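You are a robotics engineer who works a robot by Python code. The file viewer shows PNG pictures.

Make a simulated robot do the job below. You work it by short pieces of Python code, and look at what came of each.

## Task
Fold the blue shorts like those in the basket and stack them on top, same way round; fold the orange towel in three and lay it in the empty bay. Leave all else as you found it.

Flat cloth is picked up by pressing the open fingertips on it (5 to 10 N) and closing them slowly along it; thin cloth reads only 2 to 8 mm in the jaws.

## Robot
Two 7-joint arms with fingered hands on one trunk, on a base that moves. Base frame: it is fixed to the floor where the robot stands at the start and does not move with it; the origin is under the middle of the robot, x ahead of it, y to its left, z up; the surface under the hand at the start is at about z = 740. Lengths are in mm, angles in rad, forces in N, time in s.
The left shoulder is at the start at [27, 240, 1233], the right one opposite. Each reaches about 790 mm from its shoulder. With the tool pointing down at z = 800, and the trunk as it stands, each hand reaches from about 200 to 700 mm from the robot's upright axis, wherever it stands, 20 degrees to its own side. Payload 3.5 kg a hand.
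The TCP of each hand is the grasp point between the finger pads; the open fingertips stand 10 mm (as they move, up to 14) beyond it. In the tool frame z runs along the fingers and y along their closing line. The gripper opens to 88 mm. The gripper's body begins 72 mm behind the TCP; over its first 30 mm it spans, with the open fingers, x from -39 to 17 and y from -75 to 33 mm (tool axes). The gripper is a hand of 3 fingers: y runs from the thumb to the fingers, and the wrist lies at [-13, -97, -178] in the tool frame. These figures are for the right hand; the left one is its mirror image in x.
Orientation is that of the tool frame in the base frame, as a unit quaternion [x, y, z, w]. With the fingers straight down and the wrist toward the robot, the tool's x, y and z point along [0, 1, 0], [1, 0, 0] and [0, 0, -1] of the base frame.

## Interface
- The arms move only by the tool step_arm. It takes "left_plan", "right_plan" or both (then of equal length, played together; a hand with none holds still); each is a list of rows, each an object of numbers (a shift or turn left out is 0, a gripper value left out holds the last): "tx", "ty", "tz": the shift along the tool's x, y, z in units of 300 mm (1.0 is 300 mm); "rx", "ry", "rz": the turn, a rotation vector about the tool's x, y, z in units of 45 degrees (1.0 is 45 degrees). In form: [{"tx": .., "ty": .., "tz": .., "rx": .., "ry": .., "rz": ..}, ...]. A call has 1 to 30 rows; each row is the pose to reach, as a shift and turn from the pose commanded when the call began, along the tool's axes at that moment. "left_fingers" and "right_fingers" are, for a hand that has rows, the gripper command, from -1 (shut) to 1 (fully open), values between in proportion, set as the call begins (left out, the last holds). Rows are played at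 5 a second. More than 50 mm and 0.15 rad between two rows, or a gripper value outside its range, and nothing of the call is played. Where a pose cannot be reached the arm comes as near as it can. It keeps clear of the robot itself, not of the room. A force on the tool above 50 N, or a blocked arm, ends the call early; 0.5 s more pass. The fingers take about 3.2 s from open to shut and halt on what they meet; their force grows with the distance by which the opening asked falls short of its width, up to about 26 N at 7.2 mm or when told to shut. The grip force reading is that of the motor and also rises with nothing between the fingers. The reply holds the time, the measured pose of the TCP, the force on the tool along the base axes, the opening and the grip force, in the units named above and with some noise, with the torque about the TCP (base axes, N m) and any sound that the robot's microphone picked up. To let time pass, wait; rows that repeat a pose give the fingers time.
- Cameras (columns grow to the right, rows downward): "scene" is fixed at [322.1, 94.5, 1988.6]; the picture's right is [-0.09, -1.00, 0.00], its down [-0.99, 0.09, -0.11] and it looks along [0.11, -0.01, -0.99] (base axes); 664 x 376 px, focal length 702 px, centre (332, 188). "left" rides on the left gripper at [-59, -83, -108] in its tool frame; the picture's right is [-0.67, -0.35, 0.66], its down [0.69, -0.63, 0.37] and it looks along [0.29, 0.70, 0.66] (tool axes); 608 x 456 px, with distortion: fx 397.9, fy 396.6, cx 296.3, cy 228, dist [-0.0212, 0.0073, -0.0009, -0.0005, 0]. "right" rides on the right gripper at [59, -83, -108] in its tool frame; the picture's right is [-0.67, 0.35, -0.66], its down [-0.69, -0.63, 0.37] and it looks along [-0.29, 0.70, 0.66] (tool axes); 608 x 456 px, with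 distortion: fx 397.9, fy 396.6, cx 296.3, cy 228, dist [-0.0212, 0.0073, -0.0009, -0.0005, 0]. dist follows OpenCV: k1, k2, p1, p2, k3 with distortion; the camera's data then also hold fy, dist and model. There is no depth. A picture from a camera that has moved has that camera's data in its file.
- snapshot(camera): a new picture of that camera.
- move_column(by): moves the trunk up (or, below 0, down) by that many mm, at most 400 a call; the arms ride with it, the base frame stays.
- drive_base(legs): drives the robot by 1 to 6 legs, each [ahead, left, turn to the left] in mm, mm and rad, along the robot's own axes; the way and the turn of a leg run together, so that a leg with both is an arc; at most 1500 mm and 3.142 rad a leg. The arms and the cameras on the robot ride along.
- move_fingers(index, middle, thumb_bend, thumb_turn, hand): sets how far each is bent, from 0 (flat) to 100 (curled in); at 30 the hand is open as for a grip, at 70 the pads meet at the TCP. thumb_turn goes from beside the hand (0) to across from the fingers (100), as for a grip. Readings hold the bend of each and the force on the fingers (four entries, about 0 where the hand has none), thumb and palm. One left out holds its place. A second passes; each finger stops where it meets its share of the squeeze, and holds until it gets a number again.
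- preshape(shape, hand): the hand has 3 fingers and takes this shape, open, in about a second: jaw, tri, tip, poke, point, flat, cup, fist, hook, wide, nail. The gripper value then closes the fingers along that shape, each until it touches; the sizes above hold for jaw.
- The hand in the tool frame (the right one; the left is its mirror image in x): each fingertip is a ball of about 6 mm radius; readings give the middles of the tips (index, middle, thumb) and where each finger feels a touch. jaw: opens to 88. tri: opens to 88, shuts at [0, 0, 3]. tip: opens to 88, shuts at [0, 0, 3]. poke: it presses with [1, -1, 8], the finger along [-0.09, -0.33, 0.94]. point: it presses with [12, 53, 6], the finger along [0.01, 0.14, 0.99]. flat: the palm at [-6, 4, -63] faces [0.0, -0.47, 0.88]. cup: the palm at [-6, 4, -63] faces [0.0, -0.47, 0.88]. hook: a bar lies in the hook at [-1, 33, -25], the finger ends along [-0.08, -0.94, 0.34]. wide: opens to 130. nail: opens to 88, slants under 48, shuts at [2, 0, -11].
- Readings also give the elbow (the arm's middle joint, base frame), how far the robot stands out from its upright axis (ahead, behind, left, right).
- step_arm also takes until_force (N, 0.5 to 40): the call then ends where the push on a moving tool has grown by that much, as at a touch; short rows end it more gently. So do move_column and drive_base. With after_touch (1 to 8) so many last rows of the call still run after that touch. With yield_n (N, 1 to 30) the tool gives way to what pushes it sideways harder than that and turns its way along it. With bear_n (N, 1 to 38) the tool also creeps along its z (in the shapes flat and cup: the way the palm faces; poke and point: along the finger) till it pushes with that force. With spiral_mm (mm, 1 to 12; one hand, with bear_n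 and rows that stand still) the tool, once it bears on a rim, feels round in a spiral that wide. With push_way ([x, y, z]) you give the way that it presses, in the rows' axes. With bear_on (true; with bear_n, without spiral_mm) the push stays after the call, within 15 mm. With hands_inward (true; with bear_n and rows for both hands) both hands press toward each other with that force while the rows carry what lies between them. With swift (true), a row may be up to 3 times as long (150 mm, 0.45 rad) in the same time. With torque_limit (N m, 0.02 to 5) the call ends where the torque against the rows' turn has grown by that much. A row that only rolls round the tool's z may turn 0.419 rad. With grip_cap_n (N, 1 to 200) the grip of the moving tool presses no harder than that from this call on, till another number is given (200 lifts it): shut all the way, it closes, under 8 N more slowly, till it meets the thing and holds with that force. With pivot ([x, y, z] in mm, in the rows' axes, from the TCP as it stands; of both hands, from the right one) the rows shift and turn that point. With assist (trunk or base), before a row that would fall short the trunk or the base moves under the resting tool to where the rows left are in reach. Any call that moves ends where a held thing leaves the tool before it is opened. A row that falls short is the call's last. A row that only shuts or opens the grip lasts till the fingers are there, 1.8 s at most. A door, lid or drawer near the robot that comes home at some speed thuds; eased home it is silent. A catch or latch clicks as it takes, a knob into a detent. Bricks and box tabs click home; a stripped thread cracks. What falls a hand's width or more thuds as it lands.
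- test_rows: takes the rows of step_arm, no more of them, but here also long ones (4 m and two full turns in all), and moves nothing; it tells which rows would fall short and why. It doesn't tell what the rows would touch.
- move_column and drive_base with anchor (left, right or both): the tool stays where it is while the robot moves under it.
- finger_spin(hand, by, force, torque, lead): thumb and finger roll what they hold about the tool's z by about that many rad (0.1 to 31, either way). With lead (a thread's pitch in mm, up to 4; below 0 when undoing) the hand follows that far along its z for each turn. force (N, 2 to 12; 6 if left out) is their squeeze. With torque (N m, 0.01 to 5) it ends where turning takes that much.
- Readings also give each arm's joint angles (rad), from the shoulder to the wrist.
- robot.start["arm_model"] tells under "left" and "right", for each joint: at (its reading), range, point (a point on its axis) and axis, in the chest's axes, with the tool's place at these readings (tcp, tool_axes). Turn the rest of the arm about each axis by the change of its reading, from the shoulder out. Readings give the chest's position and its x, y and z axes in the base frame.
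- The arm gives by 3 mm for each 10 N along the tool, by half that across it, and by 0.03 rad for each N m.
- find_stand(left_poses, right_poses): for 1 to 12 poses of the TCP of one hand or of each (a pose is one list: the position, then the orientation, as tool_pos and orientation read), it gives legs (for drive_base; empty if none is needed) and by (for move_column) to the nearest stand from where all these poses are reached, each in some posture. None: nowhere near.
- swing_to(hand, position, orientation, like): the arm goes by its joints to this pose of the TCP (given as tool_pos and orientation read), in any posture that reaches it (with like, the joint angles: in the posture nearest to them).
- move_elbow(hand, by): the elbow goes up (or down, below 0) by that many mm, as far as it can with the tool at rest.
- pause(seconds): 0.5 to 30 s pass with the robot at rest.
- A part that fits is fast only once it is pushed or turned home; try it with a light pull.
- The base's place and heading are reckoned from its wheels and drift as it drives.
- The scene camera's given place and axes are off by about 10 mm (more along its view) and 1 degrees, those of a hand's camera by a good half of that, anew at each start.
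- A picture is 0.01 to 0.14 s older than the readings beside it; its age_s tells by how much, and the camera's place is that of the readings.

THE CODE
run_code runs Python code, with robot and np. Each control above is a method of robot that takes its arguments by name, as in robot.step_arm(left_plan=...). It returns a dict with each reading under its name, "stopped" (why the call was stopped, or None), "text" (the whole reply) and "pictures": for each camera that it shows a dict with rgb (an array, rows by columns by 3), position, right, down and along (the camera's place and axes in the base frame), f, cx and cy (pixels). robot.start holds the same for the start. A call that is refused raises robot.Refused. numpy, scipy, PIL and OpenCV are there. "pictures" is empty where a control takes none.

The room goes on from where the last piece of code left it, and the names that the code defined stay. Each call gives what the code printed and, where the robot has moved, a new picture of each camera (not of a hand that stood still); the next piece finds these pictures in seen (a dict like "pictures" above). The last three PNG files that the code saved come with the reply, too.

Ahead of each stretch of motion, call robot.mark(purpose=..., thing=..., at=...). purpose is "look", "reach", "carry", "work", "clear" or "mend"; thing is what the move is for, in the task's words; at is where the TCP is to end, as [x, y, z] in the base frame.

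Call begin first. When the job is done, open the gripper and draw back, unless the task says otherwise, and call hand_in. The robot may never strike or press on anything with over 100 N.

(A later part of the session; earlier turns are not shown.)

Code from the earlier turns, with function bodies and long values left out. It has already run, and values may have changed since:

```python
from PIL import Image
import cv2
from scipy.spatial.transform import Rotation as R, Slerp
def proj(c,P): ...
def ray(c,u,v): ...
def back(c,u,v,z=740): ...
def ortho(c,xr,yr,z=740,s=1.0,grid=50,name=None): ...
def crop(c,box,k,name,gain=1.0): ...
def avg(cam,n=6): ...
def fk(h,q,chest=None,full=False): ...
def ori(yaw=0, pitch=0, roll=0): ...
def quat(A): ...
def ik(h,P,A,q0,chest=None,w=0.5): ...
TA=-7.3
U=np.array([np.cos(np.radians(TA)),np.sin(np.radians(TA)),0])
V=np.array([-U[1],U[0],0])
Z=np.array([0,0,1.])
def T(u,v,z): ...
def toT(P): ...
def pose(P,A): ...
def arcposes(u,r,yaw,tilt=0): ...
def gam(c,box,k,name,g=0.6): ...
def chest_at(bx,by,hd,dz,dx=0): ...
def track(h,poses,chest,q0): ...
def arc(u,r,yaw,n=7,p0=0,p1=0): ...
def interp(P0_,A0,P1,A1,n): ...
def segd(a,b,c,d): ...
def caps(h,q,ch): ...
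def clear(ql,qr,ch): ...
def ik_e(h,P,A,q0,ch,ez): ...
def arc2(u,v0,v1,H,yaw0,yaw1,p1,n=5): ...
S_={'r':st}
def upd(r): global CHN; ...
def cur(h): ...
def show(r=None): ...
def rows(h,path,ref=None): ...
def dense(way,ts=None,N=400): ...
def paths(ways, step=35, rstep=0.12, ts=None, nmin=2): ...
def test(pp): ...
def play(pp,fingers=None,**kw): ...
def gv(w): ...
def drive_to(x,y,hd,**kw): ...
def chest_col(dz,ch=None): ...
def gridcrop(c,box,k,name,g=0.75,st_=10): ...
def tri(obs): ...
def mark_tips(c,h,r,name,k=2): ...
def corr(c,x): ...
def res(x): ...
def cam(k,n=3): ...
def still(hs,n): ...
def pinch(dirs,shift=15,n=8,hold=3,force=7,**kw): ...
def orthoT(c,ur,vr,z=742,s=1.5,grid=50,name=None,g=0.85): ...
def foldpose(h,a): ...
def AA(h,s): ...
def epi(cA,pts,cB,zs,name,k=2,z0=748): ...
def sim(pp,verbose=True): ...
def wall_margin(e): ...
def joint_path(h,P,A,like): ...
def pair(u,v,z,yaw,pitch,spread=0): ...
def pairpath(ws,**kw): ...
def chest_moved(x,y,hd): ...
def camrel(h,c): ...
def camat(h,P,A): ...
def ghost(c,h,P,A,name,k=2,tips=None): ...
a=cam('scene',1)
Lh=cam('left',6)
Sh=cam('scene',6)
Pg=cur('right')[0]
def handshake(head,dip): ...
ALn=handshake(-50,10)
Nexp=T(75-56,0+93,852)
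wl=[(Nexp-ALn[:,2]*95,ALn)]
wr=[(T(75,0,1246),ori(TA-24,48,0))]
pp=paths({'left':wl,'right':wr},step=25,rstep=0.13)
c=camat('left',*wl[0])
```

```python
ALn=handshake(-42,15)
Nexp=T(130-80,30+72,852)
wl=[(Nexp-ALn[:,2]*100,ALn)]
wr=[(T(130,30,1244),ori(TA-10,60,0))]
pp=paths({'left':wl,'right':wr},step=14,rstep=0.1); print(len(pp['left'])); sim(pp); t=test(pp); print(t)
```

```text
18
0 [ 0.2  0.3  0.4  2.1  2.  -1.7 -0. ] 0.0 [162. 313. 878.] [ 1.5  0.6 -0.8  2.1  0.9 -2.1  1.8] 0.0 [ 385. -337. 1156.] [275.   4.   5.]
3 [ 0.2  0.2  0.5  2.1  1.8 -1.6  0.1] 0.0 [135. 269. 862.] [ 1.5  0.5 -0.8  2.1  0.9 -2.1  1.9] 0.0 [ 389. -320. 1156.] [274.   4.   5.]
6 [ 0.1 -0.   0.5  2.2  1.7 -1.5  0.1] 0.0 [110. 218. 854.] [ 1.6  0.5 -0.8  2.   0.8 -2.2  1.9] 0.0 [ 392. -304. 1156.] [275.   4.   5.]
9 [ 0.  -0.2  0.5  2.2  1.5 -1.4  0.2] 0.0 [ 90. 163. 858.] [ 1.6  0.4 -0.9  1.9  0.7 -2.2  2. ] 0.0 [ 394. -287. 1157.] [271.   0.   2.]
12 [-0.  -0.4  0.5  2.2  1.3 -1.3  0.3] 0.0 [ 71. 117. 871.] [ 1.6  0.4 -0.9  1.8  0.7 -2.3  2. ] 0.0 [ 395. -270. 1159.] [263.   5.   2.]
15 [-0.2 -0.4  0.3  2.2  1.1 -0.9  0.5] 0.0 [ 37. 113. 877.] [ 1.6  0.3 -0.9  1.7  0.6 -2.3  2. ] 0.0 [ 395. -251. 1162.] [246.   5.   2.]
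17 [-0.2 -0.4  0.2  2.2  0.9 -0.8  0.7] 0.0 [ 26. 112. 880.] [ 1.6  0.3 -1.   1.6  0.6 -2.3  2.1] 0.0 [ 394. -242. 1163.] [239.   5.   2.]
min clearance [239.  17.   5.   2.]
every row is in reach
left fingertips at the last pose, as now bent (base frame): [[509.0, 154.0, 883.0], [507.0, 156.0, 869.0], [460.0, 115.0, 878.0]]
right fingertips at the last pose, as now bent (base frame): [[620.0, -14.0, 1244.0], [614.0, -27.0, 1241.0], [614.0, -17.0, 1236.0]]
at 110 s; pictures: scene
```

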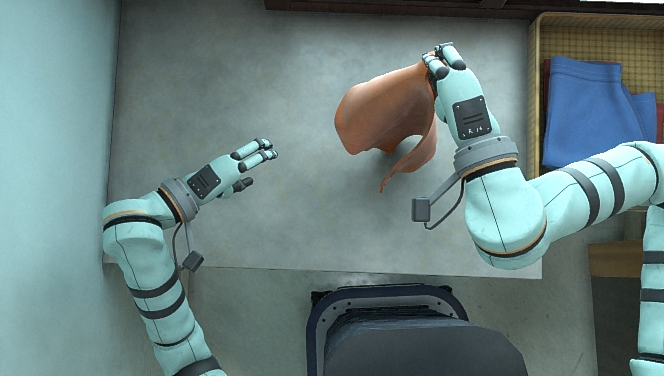

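```python
robot.mark(purpose='reach',thing='orange towel',at=Nexp.tolist())
r=play(pp,fingers={'left':gv(60)}); show()
import time
for i in range(4):
    a=cam('scene',1); time.sleep(1.0); b=cam('scene',1); d=(np.abs(a['rgb'].astype(int)-b['rgb']).max(-1)>40).sum(); print(d)
    if d<10: break
Lh=cam('left',3); Sh=cam('scene',3)
gridcrop(Sh,(280,0,460,200),5,'a.png',0.7,st_=10)
gridcrop(Lh,(200,100,608,456),3,'b.png',0.5,st_=20)
```

```text
t 114.8 stopped None base [30.1, -30.9, -0.051] chest [43.7, -25.4, 1160.1] trunk [-237.0, 217.0]
  left [482.8, 137.6, 878.5] T [-21. 167. 878.] F [0.3, -0.8, 0.3] w 58.4 gf 0.0 ff [0.1, 0.1, 0.0, 0.1, 0.0, 0.0] elb [11.0, 187.0, 866.0] q [-0.241, -0.094, 0.007, 2.199, 0.632, -0.639, 1.045]
  right [615.1, -17.0, 1243.9] T [ 130.   30. 1244.] F [1.0, -3.2, -1.5] w 0.0 gf 26.0 ff [0.1, 0.0, 0.1, 0.1, 0.0, 0.0] elb [393.0, -243.0, 1162.0] q [1.634, 0.295, -0.958, 1.641, 0.572, -2.314, 2.053]
704
224
193
301
at 118 s; pictures: scene, right, left, a.png, b.png
```

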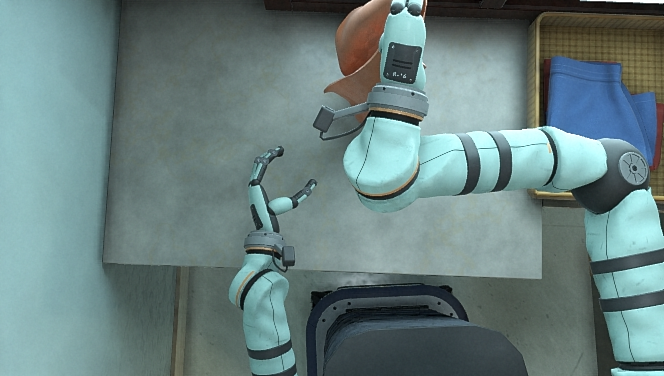

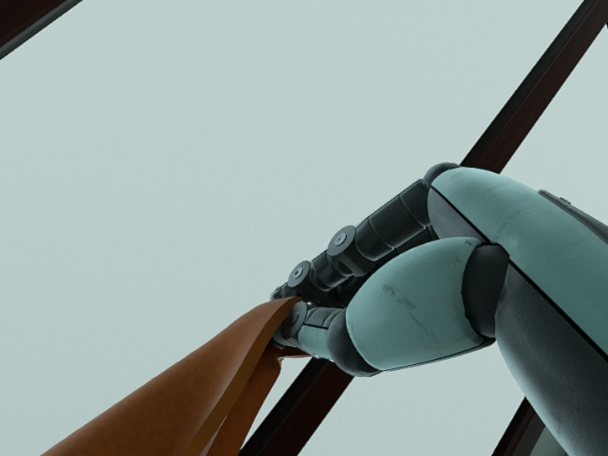

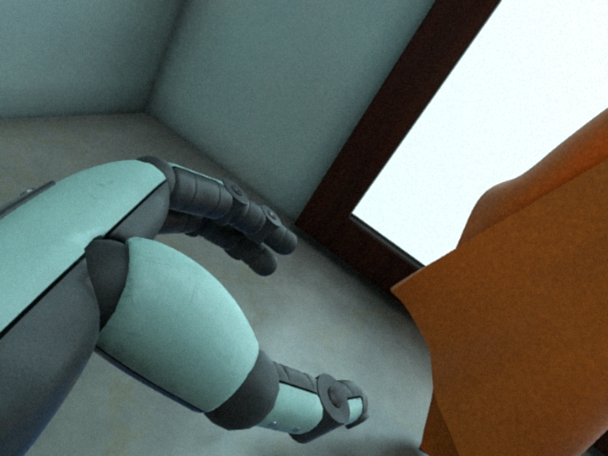

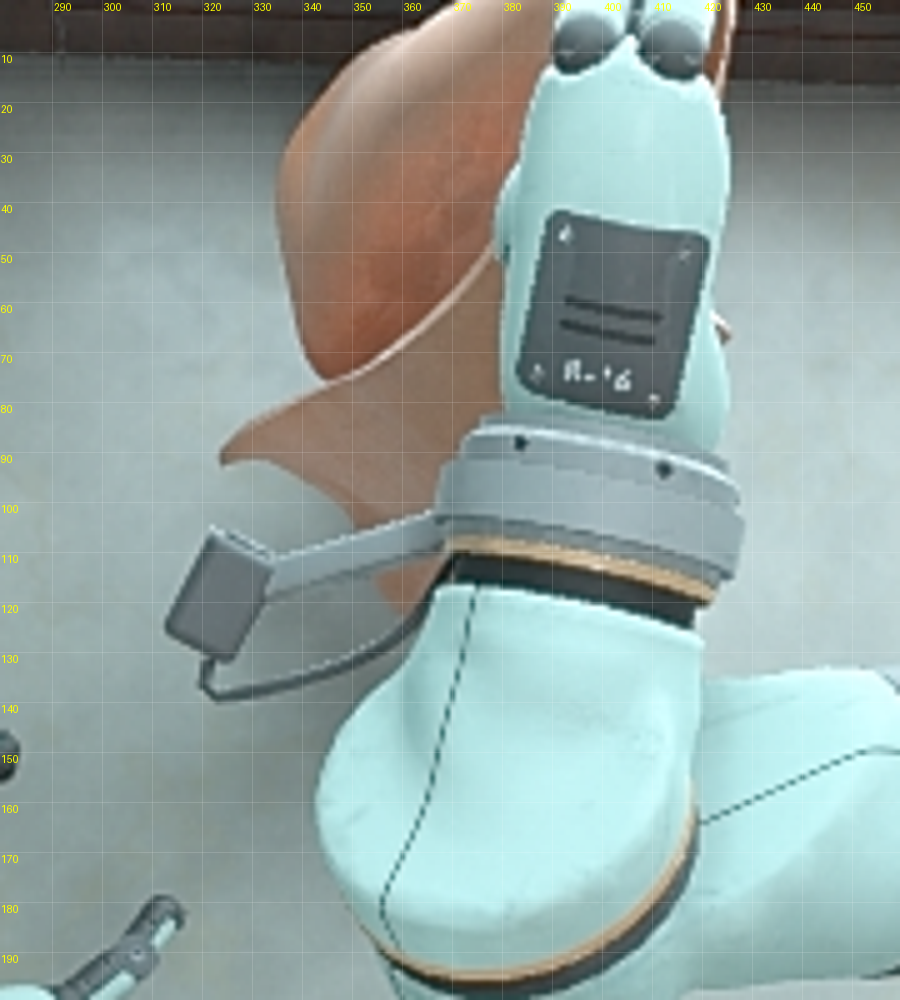

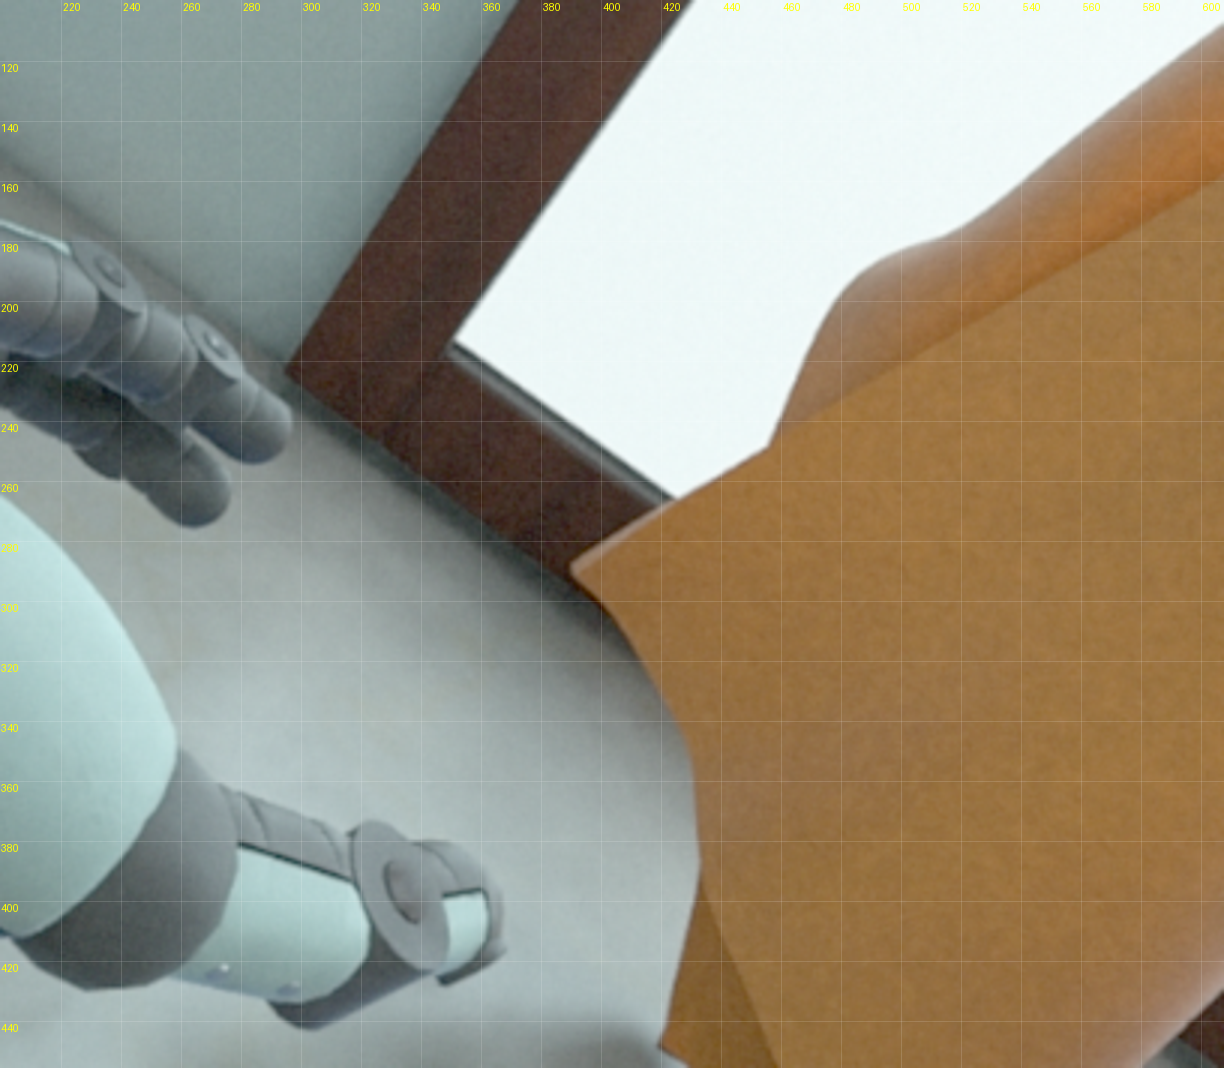

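```python
def omask(im):
    im=im.astype(float); return (im[...,0]>1.35*im[...,2]+8)&(im[...,0]>1.15*im[...,1])
def tipN():
    s=cam('scene',1); l=cam('left',1)
    m=omask(s['rgb']); m[:78]=0; m[104:]=0; m[:,:300]=0; m[:,360:]=0
    ys,xs=np.nonzero(m); i=np.argmin(xs-0.3*ys); a=(xs[i]-.5,ys[i])
    im=l['rgb'].astype(float); m=omask(l['rgb'])&(im[...,1]>0.36*im[...,0])&(im[...,0]>75); m[:240]=0; m[340:]=0; m[:,:350]=0
    m=cv2.morphologyEx(m.astype(np.uint8),cv2.MORPH_OPEN,np.ones((3,3)))
    ys,xs=np.nonzero(m); i=np.argmin(xs+0.2*ys); b=(xs[i]-2,ys[i])
    P,e=tri([(s,*a),(l,*b)]); return a,b,toT(P).round(),e
for i in range(6): print(tipN())
```

```text
((np.float64(325.5), np.int64(90)), (np.int64(391), np.int64(287)), array([119., 124., 842.]), [2.1, 2.1])
((np.float64(325.5), np.int64(90)), (np.int64(390), np.int64(288)), array([119., 124., 841.]), [2.1, 2.1])
((np.float64(325.5), np.int64(90)), (np.int64(389), np.int64(288)), array([120., 124., 840.]), [2.3, 2.3])
((np.float64(325.5), np.int64(90)), (np.int64(390), np.int64(287)), array([119., 124., 841.]), [2.3, 2.3])
((np.float64(325.5), np.int64(90)), (np.int64(390), np.int64(287)), array([119., 124., 841.]), [2.3, 2.3])
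((np.float64(325.5), np.int64(90)), (np.int64(390), np.int64(288)), array([119., 124., 841.]), [2.1, 2.1])
at 118 s; pictures: none, as the robot has not moved
```

```python
ALn=handshake(-80,20); PN=T(121,107,853)
pp=paths({'left':[(T(60,185,882),handshake(-62,18)),(PN-ALn[:,2]*45,ALn)]},step=30,rstep=0.12); sim(pp); print(test(pp))
robot.mark(purpose='reach',thing='orange towel',at=PN.tolist())
r=play(pp,fingers={'left':gv(38)}); show()
Lh=cam('left',2); Sh=cam('scene',2)
ghost(Lh,'left',PN,ALn,'a.png'); ghost(Sh,'left',PN,ALn,'b.png',k=5); Image.open('b.png').crop((1200,100,2100,800)).save('b.png')
```

```text
0 [-0.2 -0.   0.   2.2  0.7 -0.7  1.1] 0.0 [ 31. 209. 860.] [ 1.6  0.3 -1.   1.6  0.6 -2.3  2.1] 0 [ 394. -243. 1162.] [238.   5.   2.]
3 [ 0.2  0.4  0.   1.8  1.2 -0.7  0.9] 0.0 [144. 320. 877.] [ 1.6  0.3 -1.   1.6  0.6 -2.3  2.1] 0 [ 394. -243. 1162.] [241.   5.   5.]
6 [ 0.4  0.4 -0.1  1.5  1.7 -0.9  0.6] 0.0 [226. 312. 899.] [ 1.6  0.3 -1.   1.6  0.6 -2.3  2.1] 0 [ 394. -243. 1162.] [243.   5.   5.]
min clearance [238.   0.   5.   2.]
every row is in reach
left fingertips at the last pose, as now bent (base frame): [[650.0, 99.0, 873.0], [650.0, 103.0, 860.0], [577.0, 99.0, 868.0]]
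t 120.4 stopped None base [30.1, -30.9, -0.051] chest [44.5, -24.6, 1160.1] trunk [-237.0, 217.0]
  left [614.3, 102.8, 869.4] T [113. 149. 869.] F [-1.0, 1.5, 0.4] w 38.6 gf 0.0 ff [0.0, 0.1, 0.1, 0.0, 0.1, 0.1] elb [233.0, 356.0, 926.0] q [0.454, 0.6, -0.293, 1.477, 1.789, -0.667, 0.515]
  right [615.0, -16.1, 1244.2] T [ 129.   31. 1244.] F [4.7, -3.9, -3.6] w 0.0 gf 26.2 ff [0.0, 0.0, 0.0, 0.0, 0.0, 0.0] elb [393.0, -243.0, 1162.0] q [1.634, 0.293, -0.956, 1.644, 0.572, -2.318, 2.053]
at 120 s; pictures: scene, left, a.png, b.png
```

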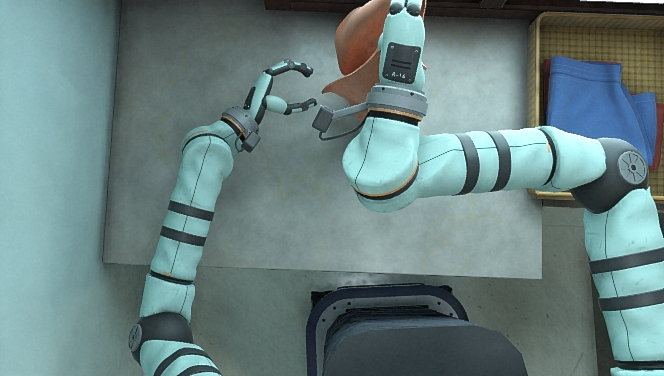

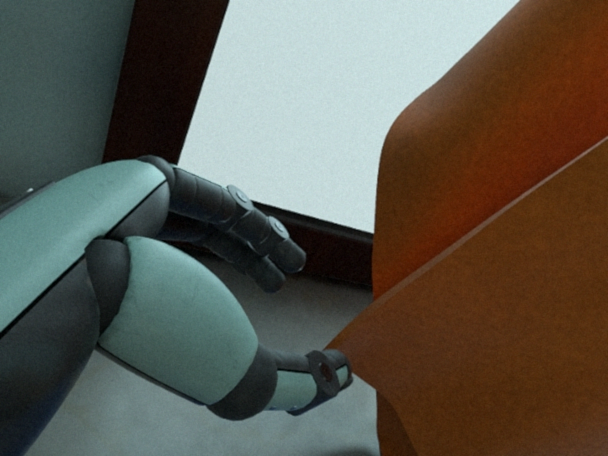

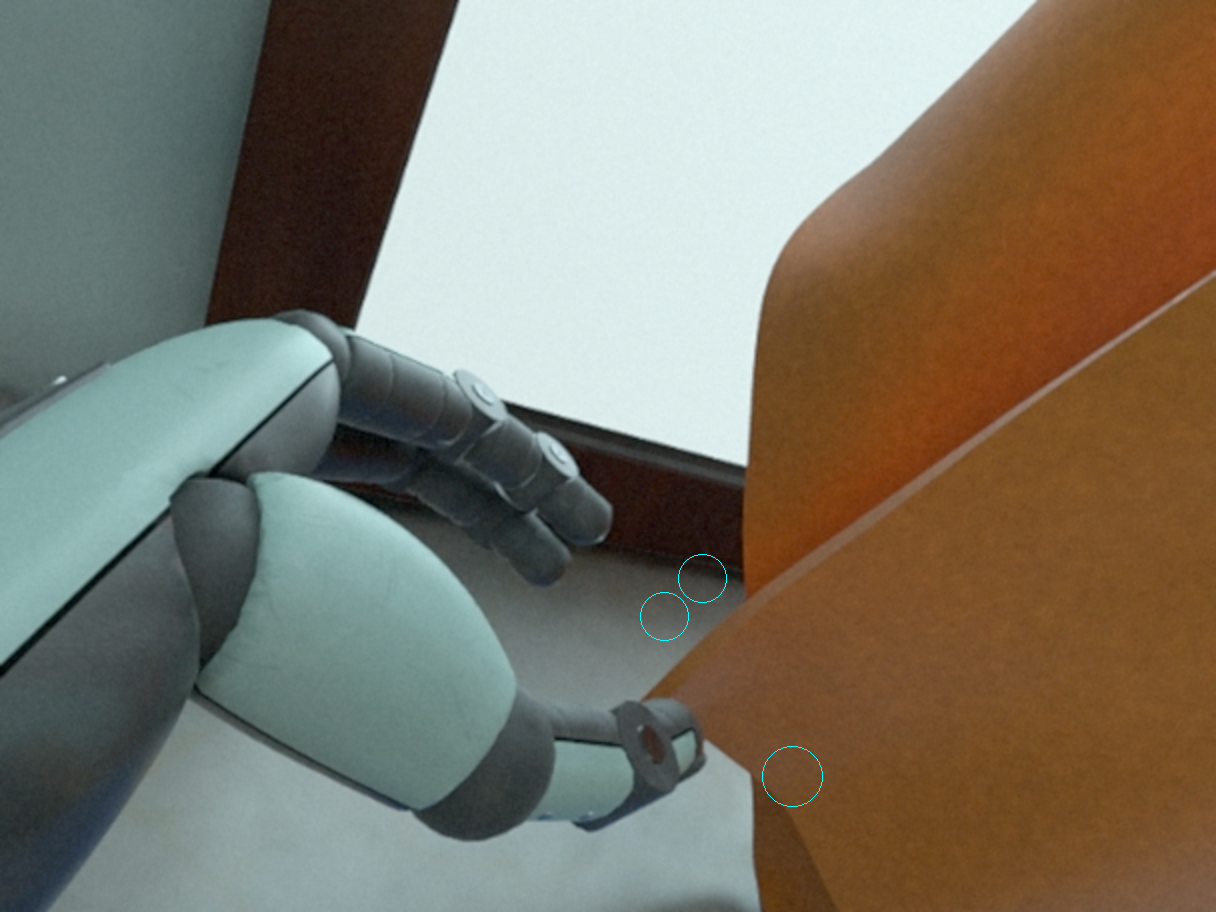

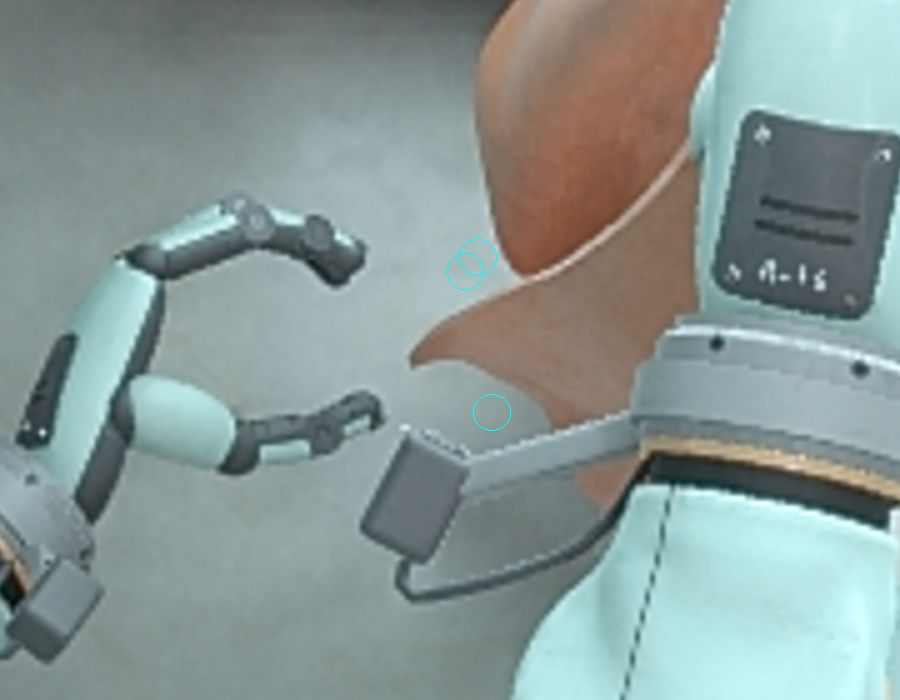

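```python
PN=T(119,108,852)
r=play(paths({'left':[(PN,ALn)]},step=16))
r=play({'left':[(PN,ALn)]*8},fingers={'left':-1}); show()
```

```text
t 124.5 stopped None base [30.1, -30.9, -0.051] chest [44.8, -24.9, 1160.1] trunk [-237.0, 217.0]
  left [614.6, 61.1, 851.6] T [119. 108. 852.] F [-2.2, 0.7, -0.8] w 0.0 gf 0.0 ff [0.0, 0.1, 0.0, 0.0, 0.0, 0.1] elb [240.0, 332.0, 917.0] q [0.482, 0.524, -0.358, 1.447, 1.669, -0.593, 0.541]
  right [615.4, -16.4, 1243.9] T [ 130.   31. 1244.] F [3.7, -3.4, -2.6] w 0.0 gf 25.9 ff [0.0, 0.0, 0.0, 0.0, 0.1, 0.0] elb [393.0, -243.0, 1162.0] q [1.634, 0.293, -0.958, 1.644, 0.572, -2.318, 2.053]
at 124 s; pictures: scene, left
```

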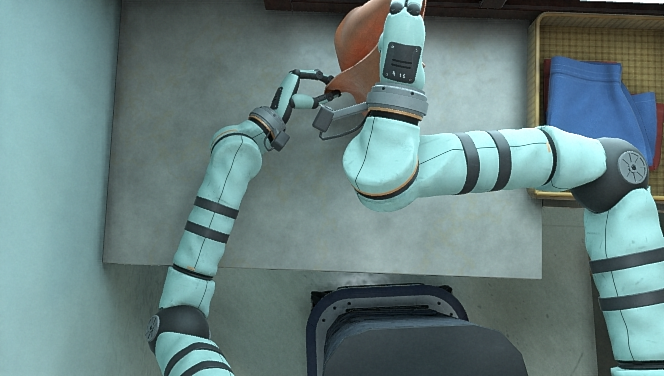

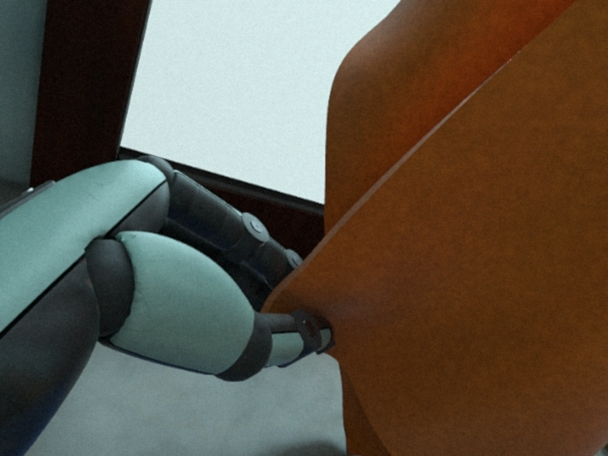

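```python
r=upd(robot.pause(seconds=0.5)); show(); print(r['left_fingertips'],r['left_bend'])
Lh=cam('left',3); gam(Lh,(200,180,440,420),4,'a.png',0.5)
```

```text
t 126.3 stopped None base [30.1, -30.9, -0.051] chest [44.8, -24.9, 1160.1] trunk [-237.0, 217.0]
  left [614.6, 61.0, 851.6] T [119. 108. 852.] F [-2.2, 0.8, -0.6] w 0.0 gf 26.3 ff [0.0, 0.1, 0.0, 0.1, 0.0, 0.0] elb [240.0, 332.0, 917.0] q [0.482, 0.524, -0.36, 1.447, 1.669, -0.593, 0.541]
  right [615.4, -16.4, 1243.9] T [ 130.   31. 1244.] F [3.7, -3.4, -2.6] w 0.0 gf 26.0 ff [0.0, 0.1, 0.1, 0.1, 0.1, 0.1] elb [393.0, -243.0, 1162.0] q [1.634, 0.293, -0.958, 1.644, 0.572, -2.318, 2.053]
[[-4.5, 1.9, 4.3], [9.0, -0.3, 3.5], [1.2, -9.0, 3.1]] [70.0, 71.0, 70.0, 100.0]
at 126 s; pictures: scene, a.png
```

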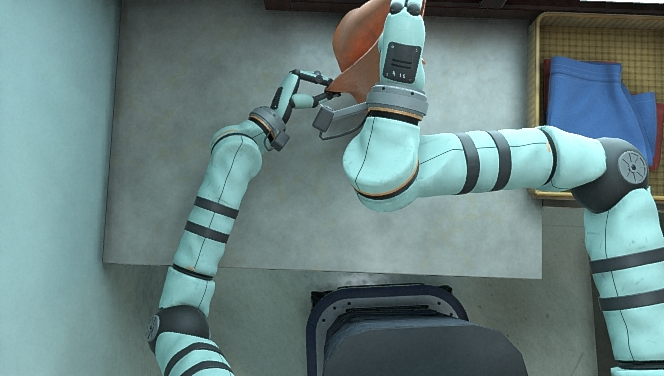

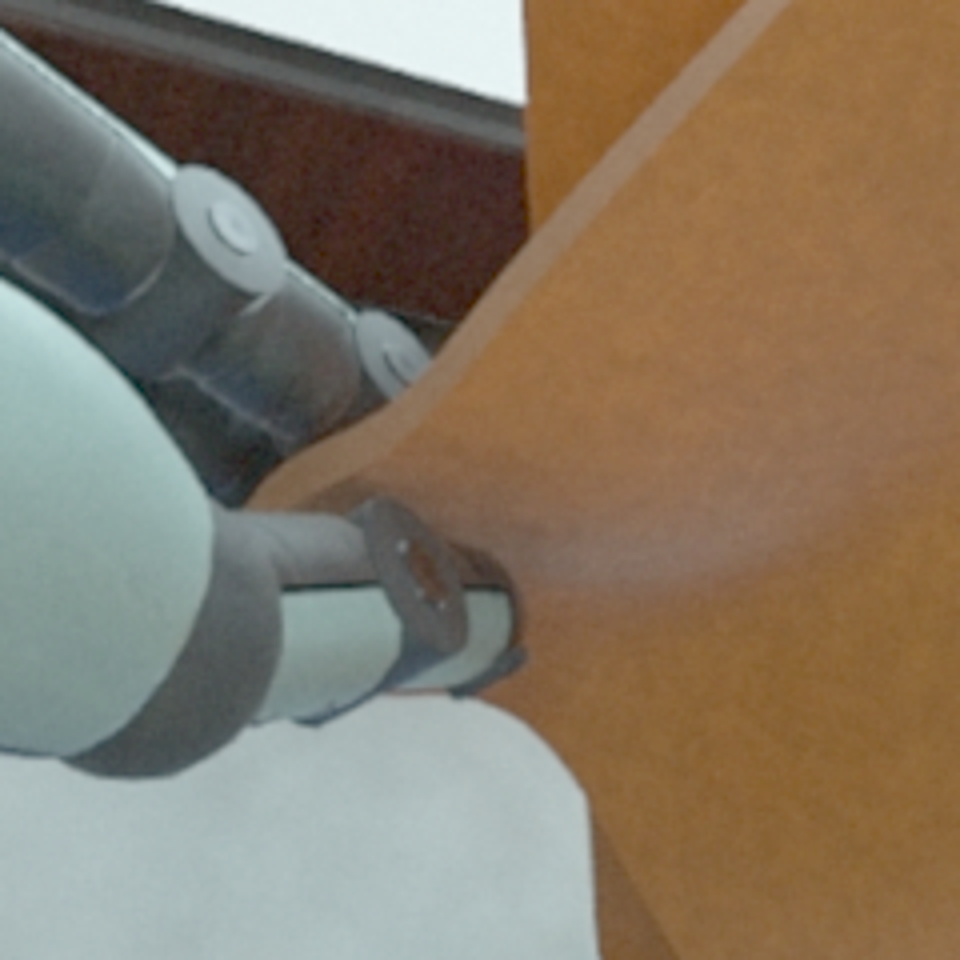

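```python
Pl,Al=cur('left');Pr,Ar=cur('right')
ALh=ori(TA-5,28,-10); ARh=ori(TA+2,30,-6)
sl=Slerp([0,1],R.from_matrix([Al,ALh])); sr=Slerp([0,1],R.from_matrix([Ar,ARh]))
wl=[];wr=[]
for s in (0.25,0.5,0.75,1):
    a=np.radians(79*(1-s)); half=[193,190,191,194][int(s*4)-1]
    cu=125+15*s; cv=69.5-45*s; cz=1048+22*s
    wl.append((T(cu,cv+half*np.cos(a),cz-half*np.sin(a)),sl(s).as_matrix()))
    wr.append((T(cu,cv-half*np.cos(a),cz+half*np.sin(a)),sr(s).as_matrix()))
pp=paths({'left':wl,'right':wr},step=24,rstep=0.1,ts=[0,.25,.5,.75,1]); sim(pp); print(test(pp))
print([round(np.linalg.norm(a[0]-b[0])) for a,b in zip(pp['left'],pp['right'])])
```

```text
0 [ 0.5  0.5 -0.4  1.5  1.6 -0.6  0.6] 0.0 [244. 339. 920.] [ 1.6  0.3 -0.9  1.7  0.6 -2.3  2. ] 0.0 [ 395. -254. 1157.] [243.   5.   5.]
3 [ 0.5  0.7 -0.3  1.6  1.4 -0.7  0.7] 0.0 [252. 374. 948.] [ 1.5  0.5 -0.8  1.9  0.7 -2.3  2. ] 0.0 [ 388. -316. 1133.] [240.   5.   5.]
6 [ 0.6  0.8 -0.3  1.7  1.2 -0.8  0.8] 0.0 [261. 400. 979.] [ 1.3  0.7 -0.8  2.   0.8 -2.2  1.9] 0.0 [ 368. -376. 1115.] [243.   5.   5.]
9 [ 0.7  0.9 -0.3  1.8  1.1 -1.   0.9] 0.0 [ 279.  416. 1016.] [ 1.2  0.8 -0.7  2.1  0.9 -2.1  1.8] 0.0 [ 339. -424. 1100.] [248.   5.   5.]
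12 [ 0.8  1.  -0.3  1.9  1.1 -1.2  1. ] 0.0 [ 302.  417. 1052.] [ 1.1  0.9 -0.8  2.1  0.9 -1.9  1.8] 0.0 [ 320. -446. 1089.] [251.   5.   5.]
min clearance [240.   2.   5.   5.]
every row is in reach
left fingertips at the last pose, as now bent (base frame): [[651.0, 161.0, 1069.0], [653.0, 175.0, 1066.0], [643.0, 169.0, 1064.0]]
right fingertips at the last pose, as now bent (base frame): [[602.0, -213.0, 1068.0], [598.0, -226.0, 1068.0], [594.0, -216.0, 1064.0]]
[397, 392, 388, 385, 383, 381, 380, 381, 382, 381, 382, 386, 388]
at 126 s; pictures: scene
```

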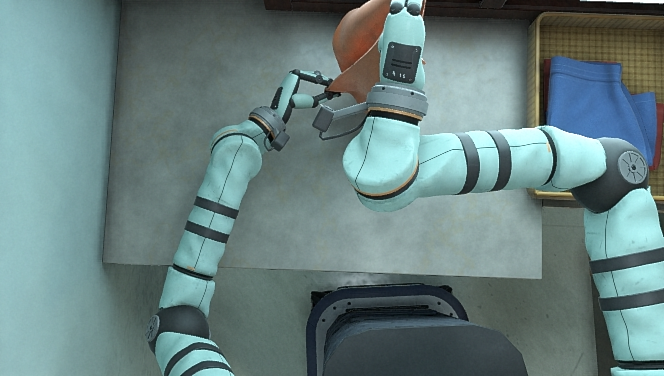

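```python
robot.mark(purpose='work',thing='orange towel',at=wl[-1][0].tolist())
r=upd(robot.move_elbow(hand='left',by=-28)); show()
pp=paths({'left':wl,'right':wr},step=24,rstep=0.1,ts=[0,.25,.5,.75,1])
o=track('left',pp['left'],CHN,S_['r']['left_joint angles']); m=min(wall_margin(k[2][3]) for k in o); print('wall margin',m)
if m>70:
    r=play(pp); show()
```

```text
t 127.3 stopped None base [30.1, -30.9, -0.051] chest [44.7, -25.1, 1160.2] trunk [-237.0, 217.0]
  left [614.7, 61.3, 851.9] T [119. 108. 852.] F [-1.6, 0.9, -1.3] w 0.0 gf 26.1 ff [0.0, 0.1, 0.0, 0.0, 0.0, 0.0] elb [225.0, 282.0, 891.0] q [0.436, 0.311, -0.091, 1.443, 1.541, -0.862, 0.555]
  right [615.4, -16.4, 1244.0] T [ 130.   31. 1244.] F [2.5, -3.4, -1.8] w 0.0 gf 26.0 ff [0.1, 0.1, 0.0, 0.1, 0.0, 0.0] elb [393.0, -243.0, 1162.0] q [1.634, 0.293, -0.958, 1.642, 0.572, -2.318, 2.054]
wall margin 65.67516636251548
at 127 s; pictures: scene
```

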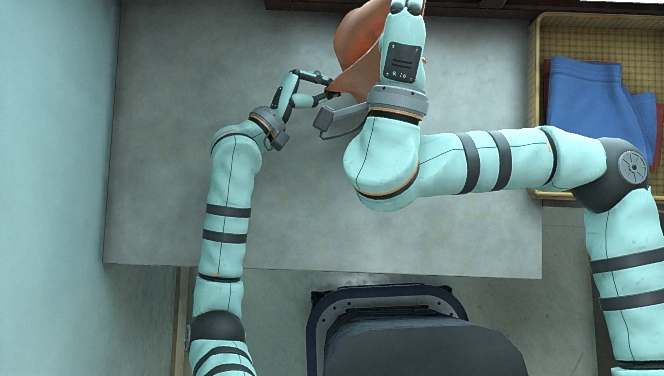

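```python
ALh=ori(TA+3,28,-5)
sl=Slerp([0,1],R.from_matrix([Al,ALh]))
wl=[];wr=[]
for s in (0.25,0.5,0.75,1):
    a=np.radians(79*(1-s)); half=[193,190,191,194][int(s*4)-1]
    cu=125+25*s; cv=69.5-57*s; cz=1048+17*s
    wl.append((T(cu,cv+half*np.cos(a),cz-half*np.sin(a)),sl(s).as_matrix()))
    wr.append((T(cu,cv-half*np.cos(a),cz+half*np.sin(a)),sr(s).as_matrix()))
pp=paths({'left':wl,'right':wr},step=24,rstep=0.1,ts=[0,.25,.5,.75,1])
o=track('left',pp['left'],CHN,S_['r']['left_joint angles']); m=min(wall_margin(k[2][3]) for k in o); print('wall margin',m)
if m>70:
    r=play(pp); show()
```

```text
wall margin 99.67720655251941
t 131.4 stopped None base [30.1, -30.9, -0.051] chest [44.6, -26.0, 1161.1] trunk [-237.0, 217.0]
  left [657.8, 153.9, 1065.7] T [ 150.  205. 1066.] F [1.1, -0.4, -0.7] w 0.0 gf 26.0 ff [0.0, 0.1, 0.0, 0.1, 0.0, 0.0] elb [323.0, 344.9, 998.0] q [0.82, 0.654, -0.197, 1.934, 0.857, -1.588, 1.072]
  right [607.5, -231.3, 1064.8] T [ 149. -183. 1065.] F [1.2, -0.4, 0.0] w 0.0 gf 26.6 ff [0.1, 0.0, 0.0, 0.0, 0.0, 0.0] elb [311.0, -458.0, 1100.0] q [1.136, 0.935, -0.792, 2.07, 0.892, -1.859, 1.745]
at 131 s; pictures: scene, right, left
```

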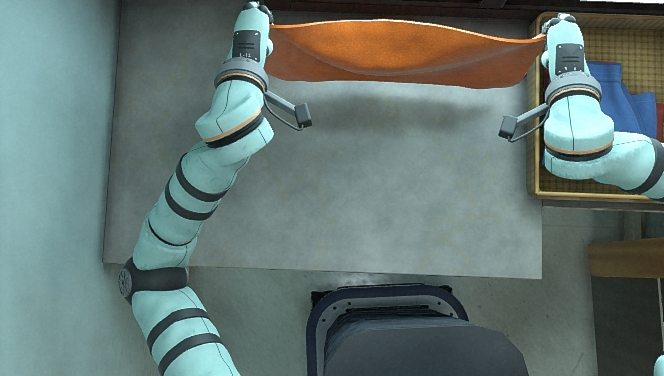

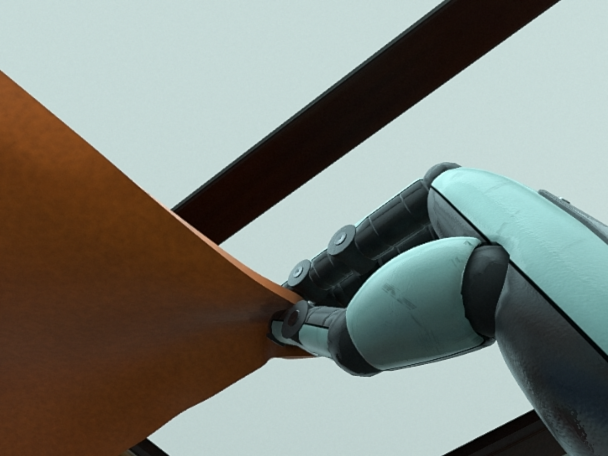

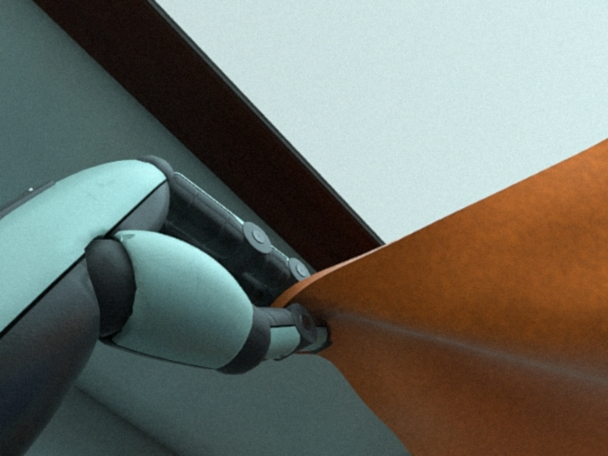

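```python
def laypath(vc,uend,ch=None):
    ws=[(160,1030,0),(122,996,.1),(55,955,.3),(-30,880,.55),(uend+42,803,.8),(uend,761,1)]
    wl=[(T(u,vc+195,z),ori(TA+3-10*s,28-10*s,-5-3*s)) for u,z,s in ws]
    wr=[(T(u,vc-195,z),ori(TA+2+20*s,30-12*s,-6+12*s)) for u,z,s in ws]
    return wl,wr
wl,wr=laypath(28,-142)
pp=paths({'left':wl,'right':wr},step=26,ts=[0,.1,.22,.4,.64,.86,1]); sim(pp); print(test(pp))
```

```text
0 [ 0.8  0.7 -0.2  1.9  0.8 -1.5  1. ] 0.0 [321. 347. 994.] [ 1.1  0.9 -0.8  2.   0.8 -1.8  1.7] 0.0 [ 316. -453. 1094.] [223.   5.   5.]
3 [ 0.6  0.7 -0.2  2.   0.8 -1.4  1. ] 0.0 [277. 367. 965.] [ 1.   0.9 -0.9  2.1  0.7 -1.8  1.8] 0.0 [ 301. -458. 1064.] [233.   5.   5.]
6 [ 0.4  0.7 -0.2  2.2  0.8 -1.4  1. ] 0.0 [218. 391. 944.] [ 0.9  1.  -0.9  2.3  0.6 -1.8  1.9] 0.0 [ 267. -480. 1045.] [250.   5.   5.]
9 [ 0.2  0.7 -0.2  2.3  0.7 -1.2  0.9] 0.0 [150. 406. 931.] [ 0.7  1.  -1.   2.4  0.5 -1.7  1.9] 0.0 [ 232. -495. 1026.] [266.   5.   5.]
12 [-0.1  0.7 -0.2  2.3  0.6 -1.   0.8] 0.0 [ 81. 412. 931.] [ 0.6  1.  -1.2  2.5  0.2 -1.6  1.9] 0.0 [ 196. -505. 1010.] [281.   5.   5.]
15 [-0.3  0.7 -0.2  2.3  0.5 -0.8  0.7] 0.0 [ 25. 412. 941.] [ 0.5  1.  -1.3  2.4 -0.1 -1.4  1.9] 0.0 [ 165. -510.  999.] [298.   5.   5.]
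18 [-0.4  0.8 -0.3  2.2  0.4 -0.6  0.6] 0.0 [-10. 414. 956.] [ 0.4  1.1 -1.4  2.3 -0.3 -1.2  2. ] 0.0 [ 146. -513.  994.] [316.   5.   5.]
min clearance [223.   0.   5.   5.]
every row is in reach
left fingertips at the last pose, as now bent (base frame): [[373.0, 205.0, 758.0], [374.0, 219.0, 756.0], [363.0, 214.0, 755.0]]
right fingertips at the last pose, as now bent (base frame): [[323.0, -172.0, 759.0], [323.0, -186.0, 756.0], [316.0, -179.0, 756.0]]
at 134 s; pictures: scene
```

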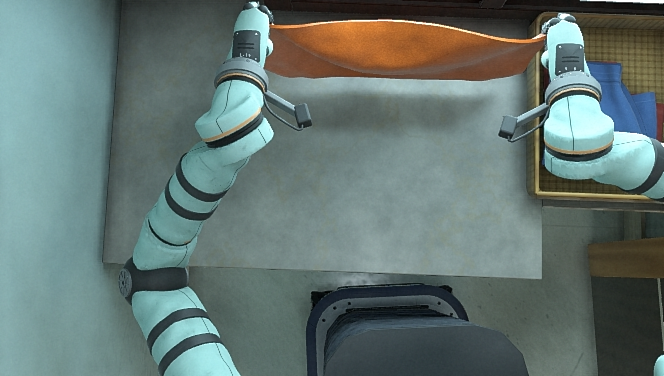

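```python
robot.mark(purpose='work',thing='orange towel',at=wl[-1][0].tolist())
r=upd(robot.move_elbow(hand='right',by=-90)); show()
pp=paths({'left':wl[:4],'right':wr[:4]},step=24,ts=[0,.15,.33,.62,1]); sim(pp)
r=play(pp); show()
orthoT(cam('scene'),(-200,300),(-300,330),s=2,name='a.png',z=743)
```

```text
t 134.9 stopped None base [30.1, -30.9, -0.051] chest [44.5, -25.9, 1161.2] trunk [-237.0, 217.0]
  left [657.7, 154.1, 1065.7] T [ 150.  205. 1066.] F [1.3, -0.3, 0.5] w 0.0 gf 26.3 ff [0.1, 0.1, 0.0, 0.1, 0.1, 0.0] elb [323.0, 344.9, 998.0] q [0.82, 0.654, -0.197, 1.934, 0.859, -1.588, 1.072]
  right [607.0, -230.9, 1064.8] T [ 149. -183. 1065.] F [1.3, 0.6, -0.8] w 0.0 gf 26.1 ff [0.0, 0.0, 0.0, 0.0, 0.1, 0.0] elb [305.0, -407.0, 1010.0] q [0.913, 0.635, -0.442, 2.059, 0.742, -1.967, 1.424]
0 [ 0.8  0.7 -0.2  1.9  0.8 -1.5  1. ] 0.0 [321. 347. 995.] [ 0.9  0.6 -0.5  2.   0.7 -1.9  1.4] 0.0 [ 307. -405. 1008.] [223.   5.   5.]
3 [ 0.6  0.7 -0.2  2.   0.8 -1.4  1. ] 0.0 [281. 366. 967.] [ 0.8  0.6 -0.6  2.1  0.6 -1.8  1.5] 0.0 [ 281. -414.  983.] [232.   5.   5.]
6 [ 0.4  0.7 -0.2  2.2  0.8 -1.4  1. ] 0.0 [224. 389. 945.] [ 0.6  0.7 -0.6  2.3  0.6 -1.8  1.5] 0.0 [ 235. -435.  960.] [249.   5.   5.]
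9 [ 0.2  0.7 -0.2  2.3  0.7 -1.3  1. ] 0.0 [160. 405. 932.] [ 0.5  0.8 -0.7  2.4  0.4 -1.7  1.5] 0.0 [ 186. -457.  948.] [264.   5.   5.]
12 [ 0.   0.7 -0.2  2.3  0.6 -1.1  0.9] 0.0 [104. 411. 929.] [ 0.3  0.8 -0.8  2.4  0.3 -1.5  1.5] 0.0 [ 145. -472.  945.] [276.   5.   5.]
min clearance [223.   0.   5.   5.]
t 138.6 stopped None base [30.1, -30.9, -0.051] chest [42.8, -25.8, 1160.8] trunk [-237.0, 217.0]
  left [481.6, 195.6, 880.2] T [-30. 224. 880.] F [1.0, -1.2, 0.9] w 0.0 gf 26.1 ff [0.0, 0.0, 0.0, 0.1, 0.1, 0.0] elb [103.0, 411.0, 930.0] q [0.003, 0.74, -0.157, 2.328, 0.639, -1.117, 0.878]
  right [432.2, -192.5, 879.8] T [ -30. -167.  880.] F [0.9, -0.9, 0.4] w 0.0 gf 26.3 ff [0.0, 0.0, 0.0, 0.1, 0.0, 0.2] elb [141.9, -470.0, 942.0] q [0.311, 0.808, -0.745, 2.45, 0.288, -1.541, 1.496]
at 139 s; pictures: scene, right, left, a.png
```

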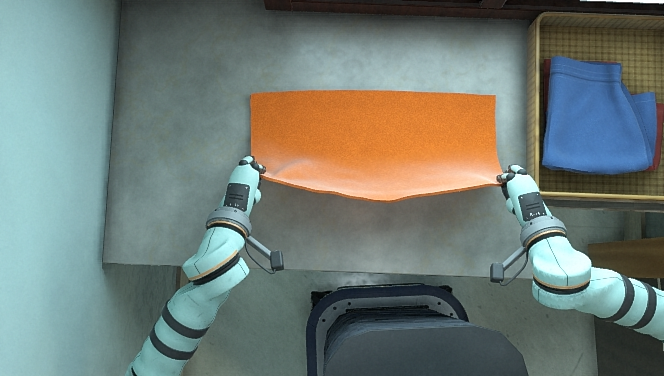

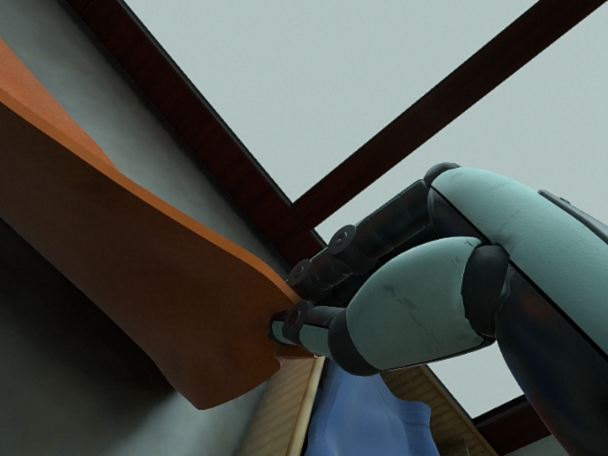

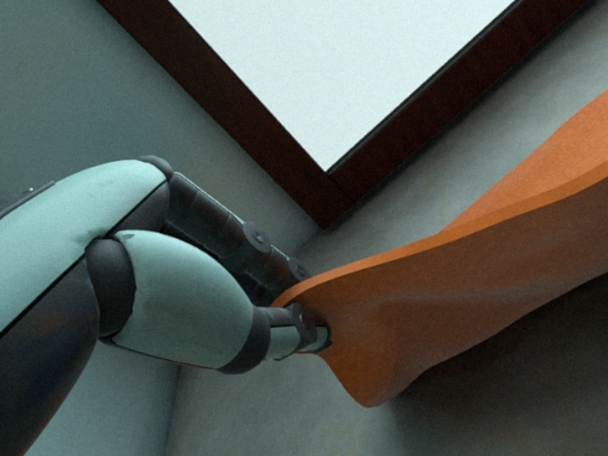

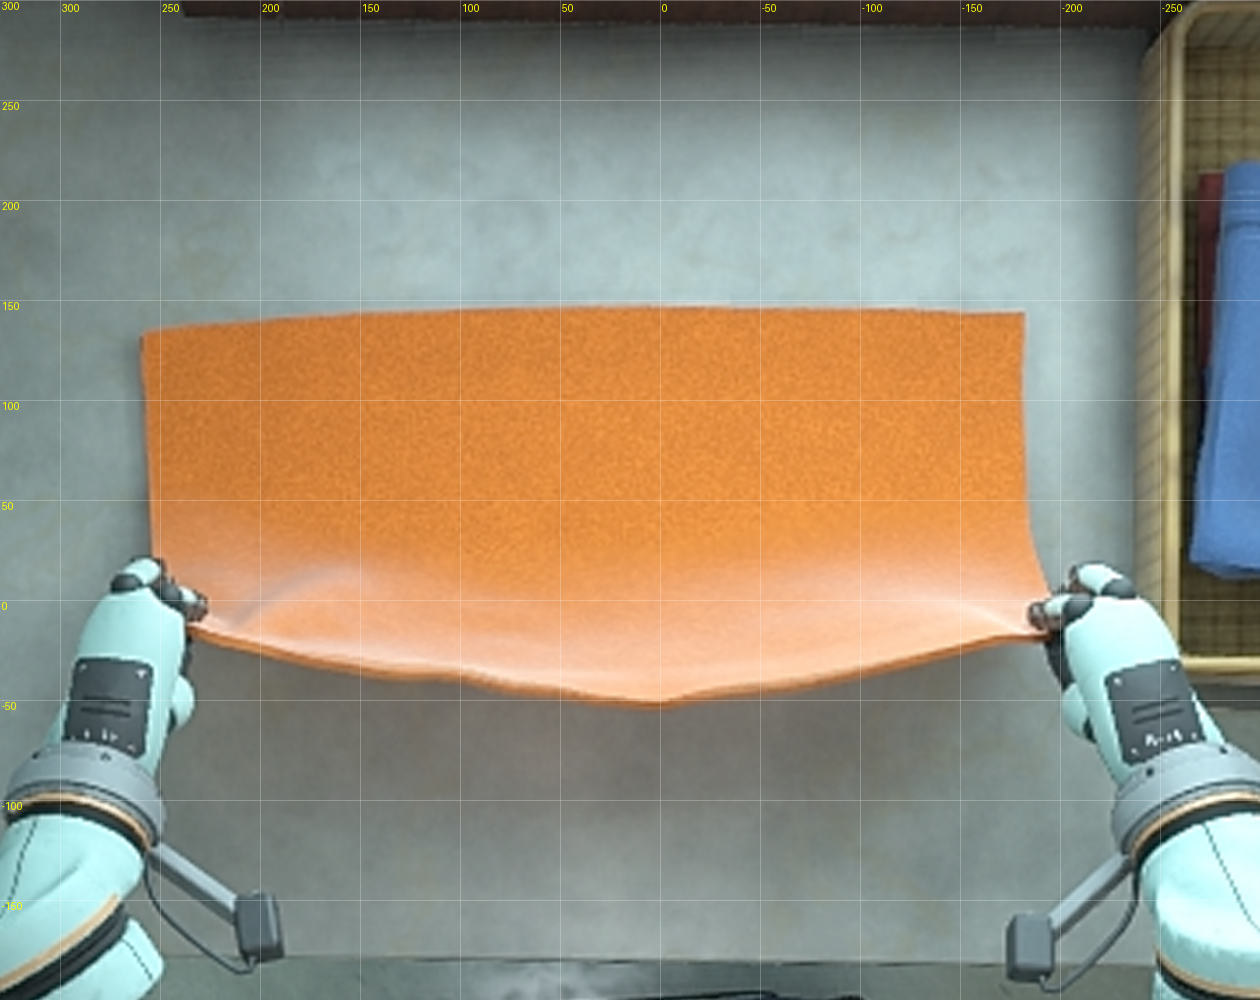

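```python
wl2=[(T(-98,233,806),wl[4][1]),(T(-140,238,762),wl[5][1])]
wr2=[(T(-98,-165,806),wr[4][1]),(T(-140,-163,762),wr[5][1])]
pp=paths({'left':wl2,'right':wr2},step=22,ts=[0,.62,1]); sim(pp); print(test(pp))
r=play(pp); show()
orthoT(cam('scene'),(-220,280),(-300,330),s=2,name='a.png',z=743)
```

```text
0 [-0.   0.7 -0.2  2.3  0.6 -1.1  0.9] 0.0 [ 95. 412. 930.] [ 0.3  0.8 -0.8  2.4  0.3 -1.5  1.5] 0.0 [ 136. -472.  943.] [280.   5.   5.]
3 [-0.2  0.8 -0.2  2.3  0.5 -0.9  0.8] 0.0 [ 45. 417. 939.] [ 0.2  0.9 -0.9  2.4  0.1 -1.3  1.5] 0.0 [ 101. -484.  947.] [298.   5.   5.]
6 [-0.3  0.8 -0.2  2.2  0.5 -0.7  0.7] 0.0 [  6. 420. 954.] [ 0.1  0.9 -1.   2.4 -0.1 -1.1  1.5] 0.0 [  74. -491.  953.] [317.   5.   5.]
8 [-0.4  0.8 -0.2  2.2  0.4 -0.6  0.6] 0.0 [ -7. 423. 963.] [ 0.1  0.9 -1.   2.3 -0.2 -1.   1.5] 0.0 [  63. -493.  956.] [327.   5.   5.]
min clearance [280.   0.   5.   5.]
every row is in reach
left fingertips at the last pose, as now bent (base frame): [[377.0, 217.0, 759.0], [378.0, 231.0, 756.0], [367.0, 226.0, 756.0]]
right fingertips at the last pose, as now bent (base frame): [[326.0, -169.0, 760.0], [326.0, -183.0, 757.0], [319.0, -176.0, 757.0]]
t 142.7 stopped None base [30.1, -30.9, -0.051] chest [41.4, -25.8, 1160.6] trunk [-237.0, 217.0]
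  left [374.0, 223.3, 761.4] T [-140.  238.  761.] F [1.3, 0.1, 0.6] w 0.0 gf 25.8 ff [0.0, 0.1, 0.1, 0.1, 0.0, 0.1] elb [-10.0, 421.0, 961.9] q [-0.4, 0.78, -0.229, 2.213, 0.431, -0.557, 0.607]
  right [324.6, -174.3, 761.8] T [-139. -163.  762.] F [2.3, -1.9, 0.4] w 0.0 gf 26.3 ff [0.0, 0.0, 0.0, 0.0, 0.1, 0.0] elb [63.0, -493.0, 955.0] q [0.058, 0.923, -1.004, 2.332, -0.199, -1.035, 1.539]
at 143 s; pictures: scene, right, left, a.png
```

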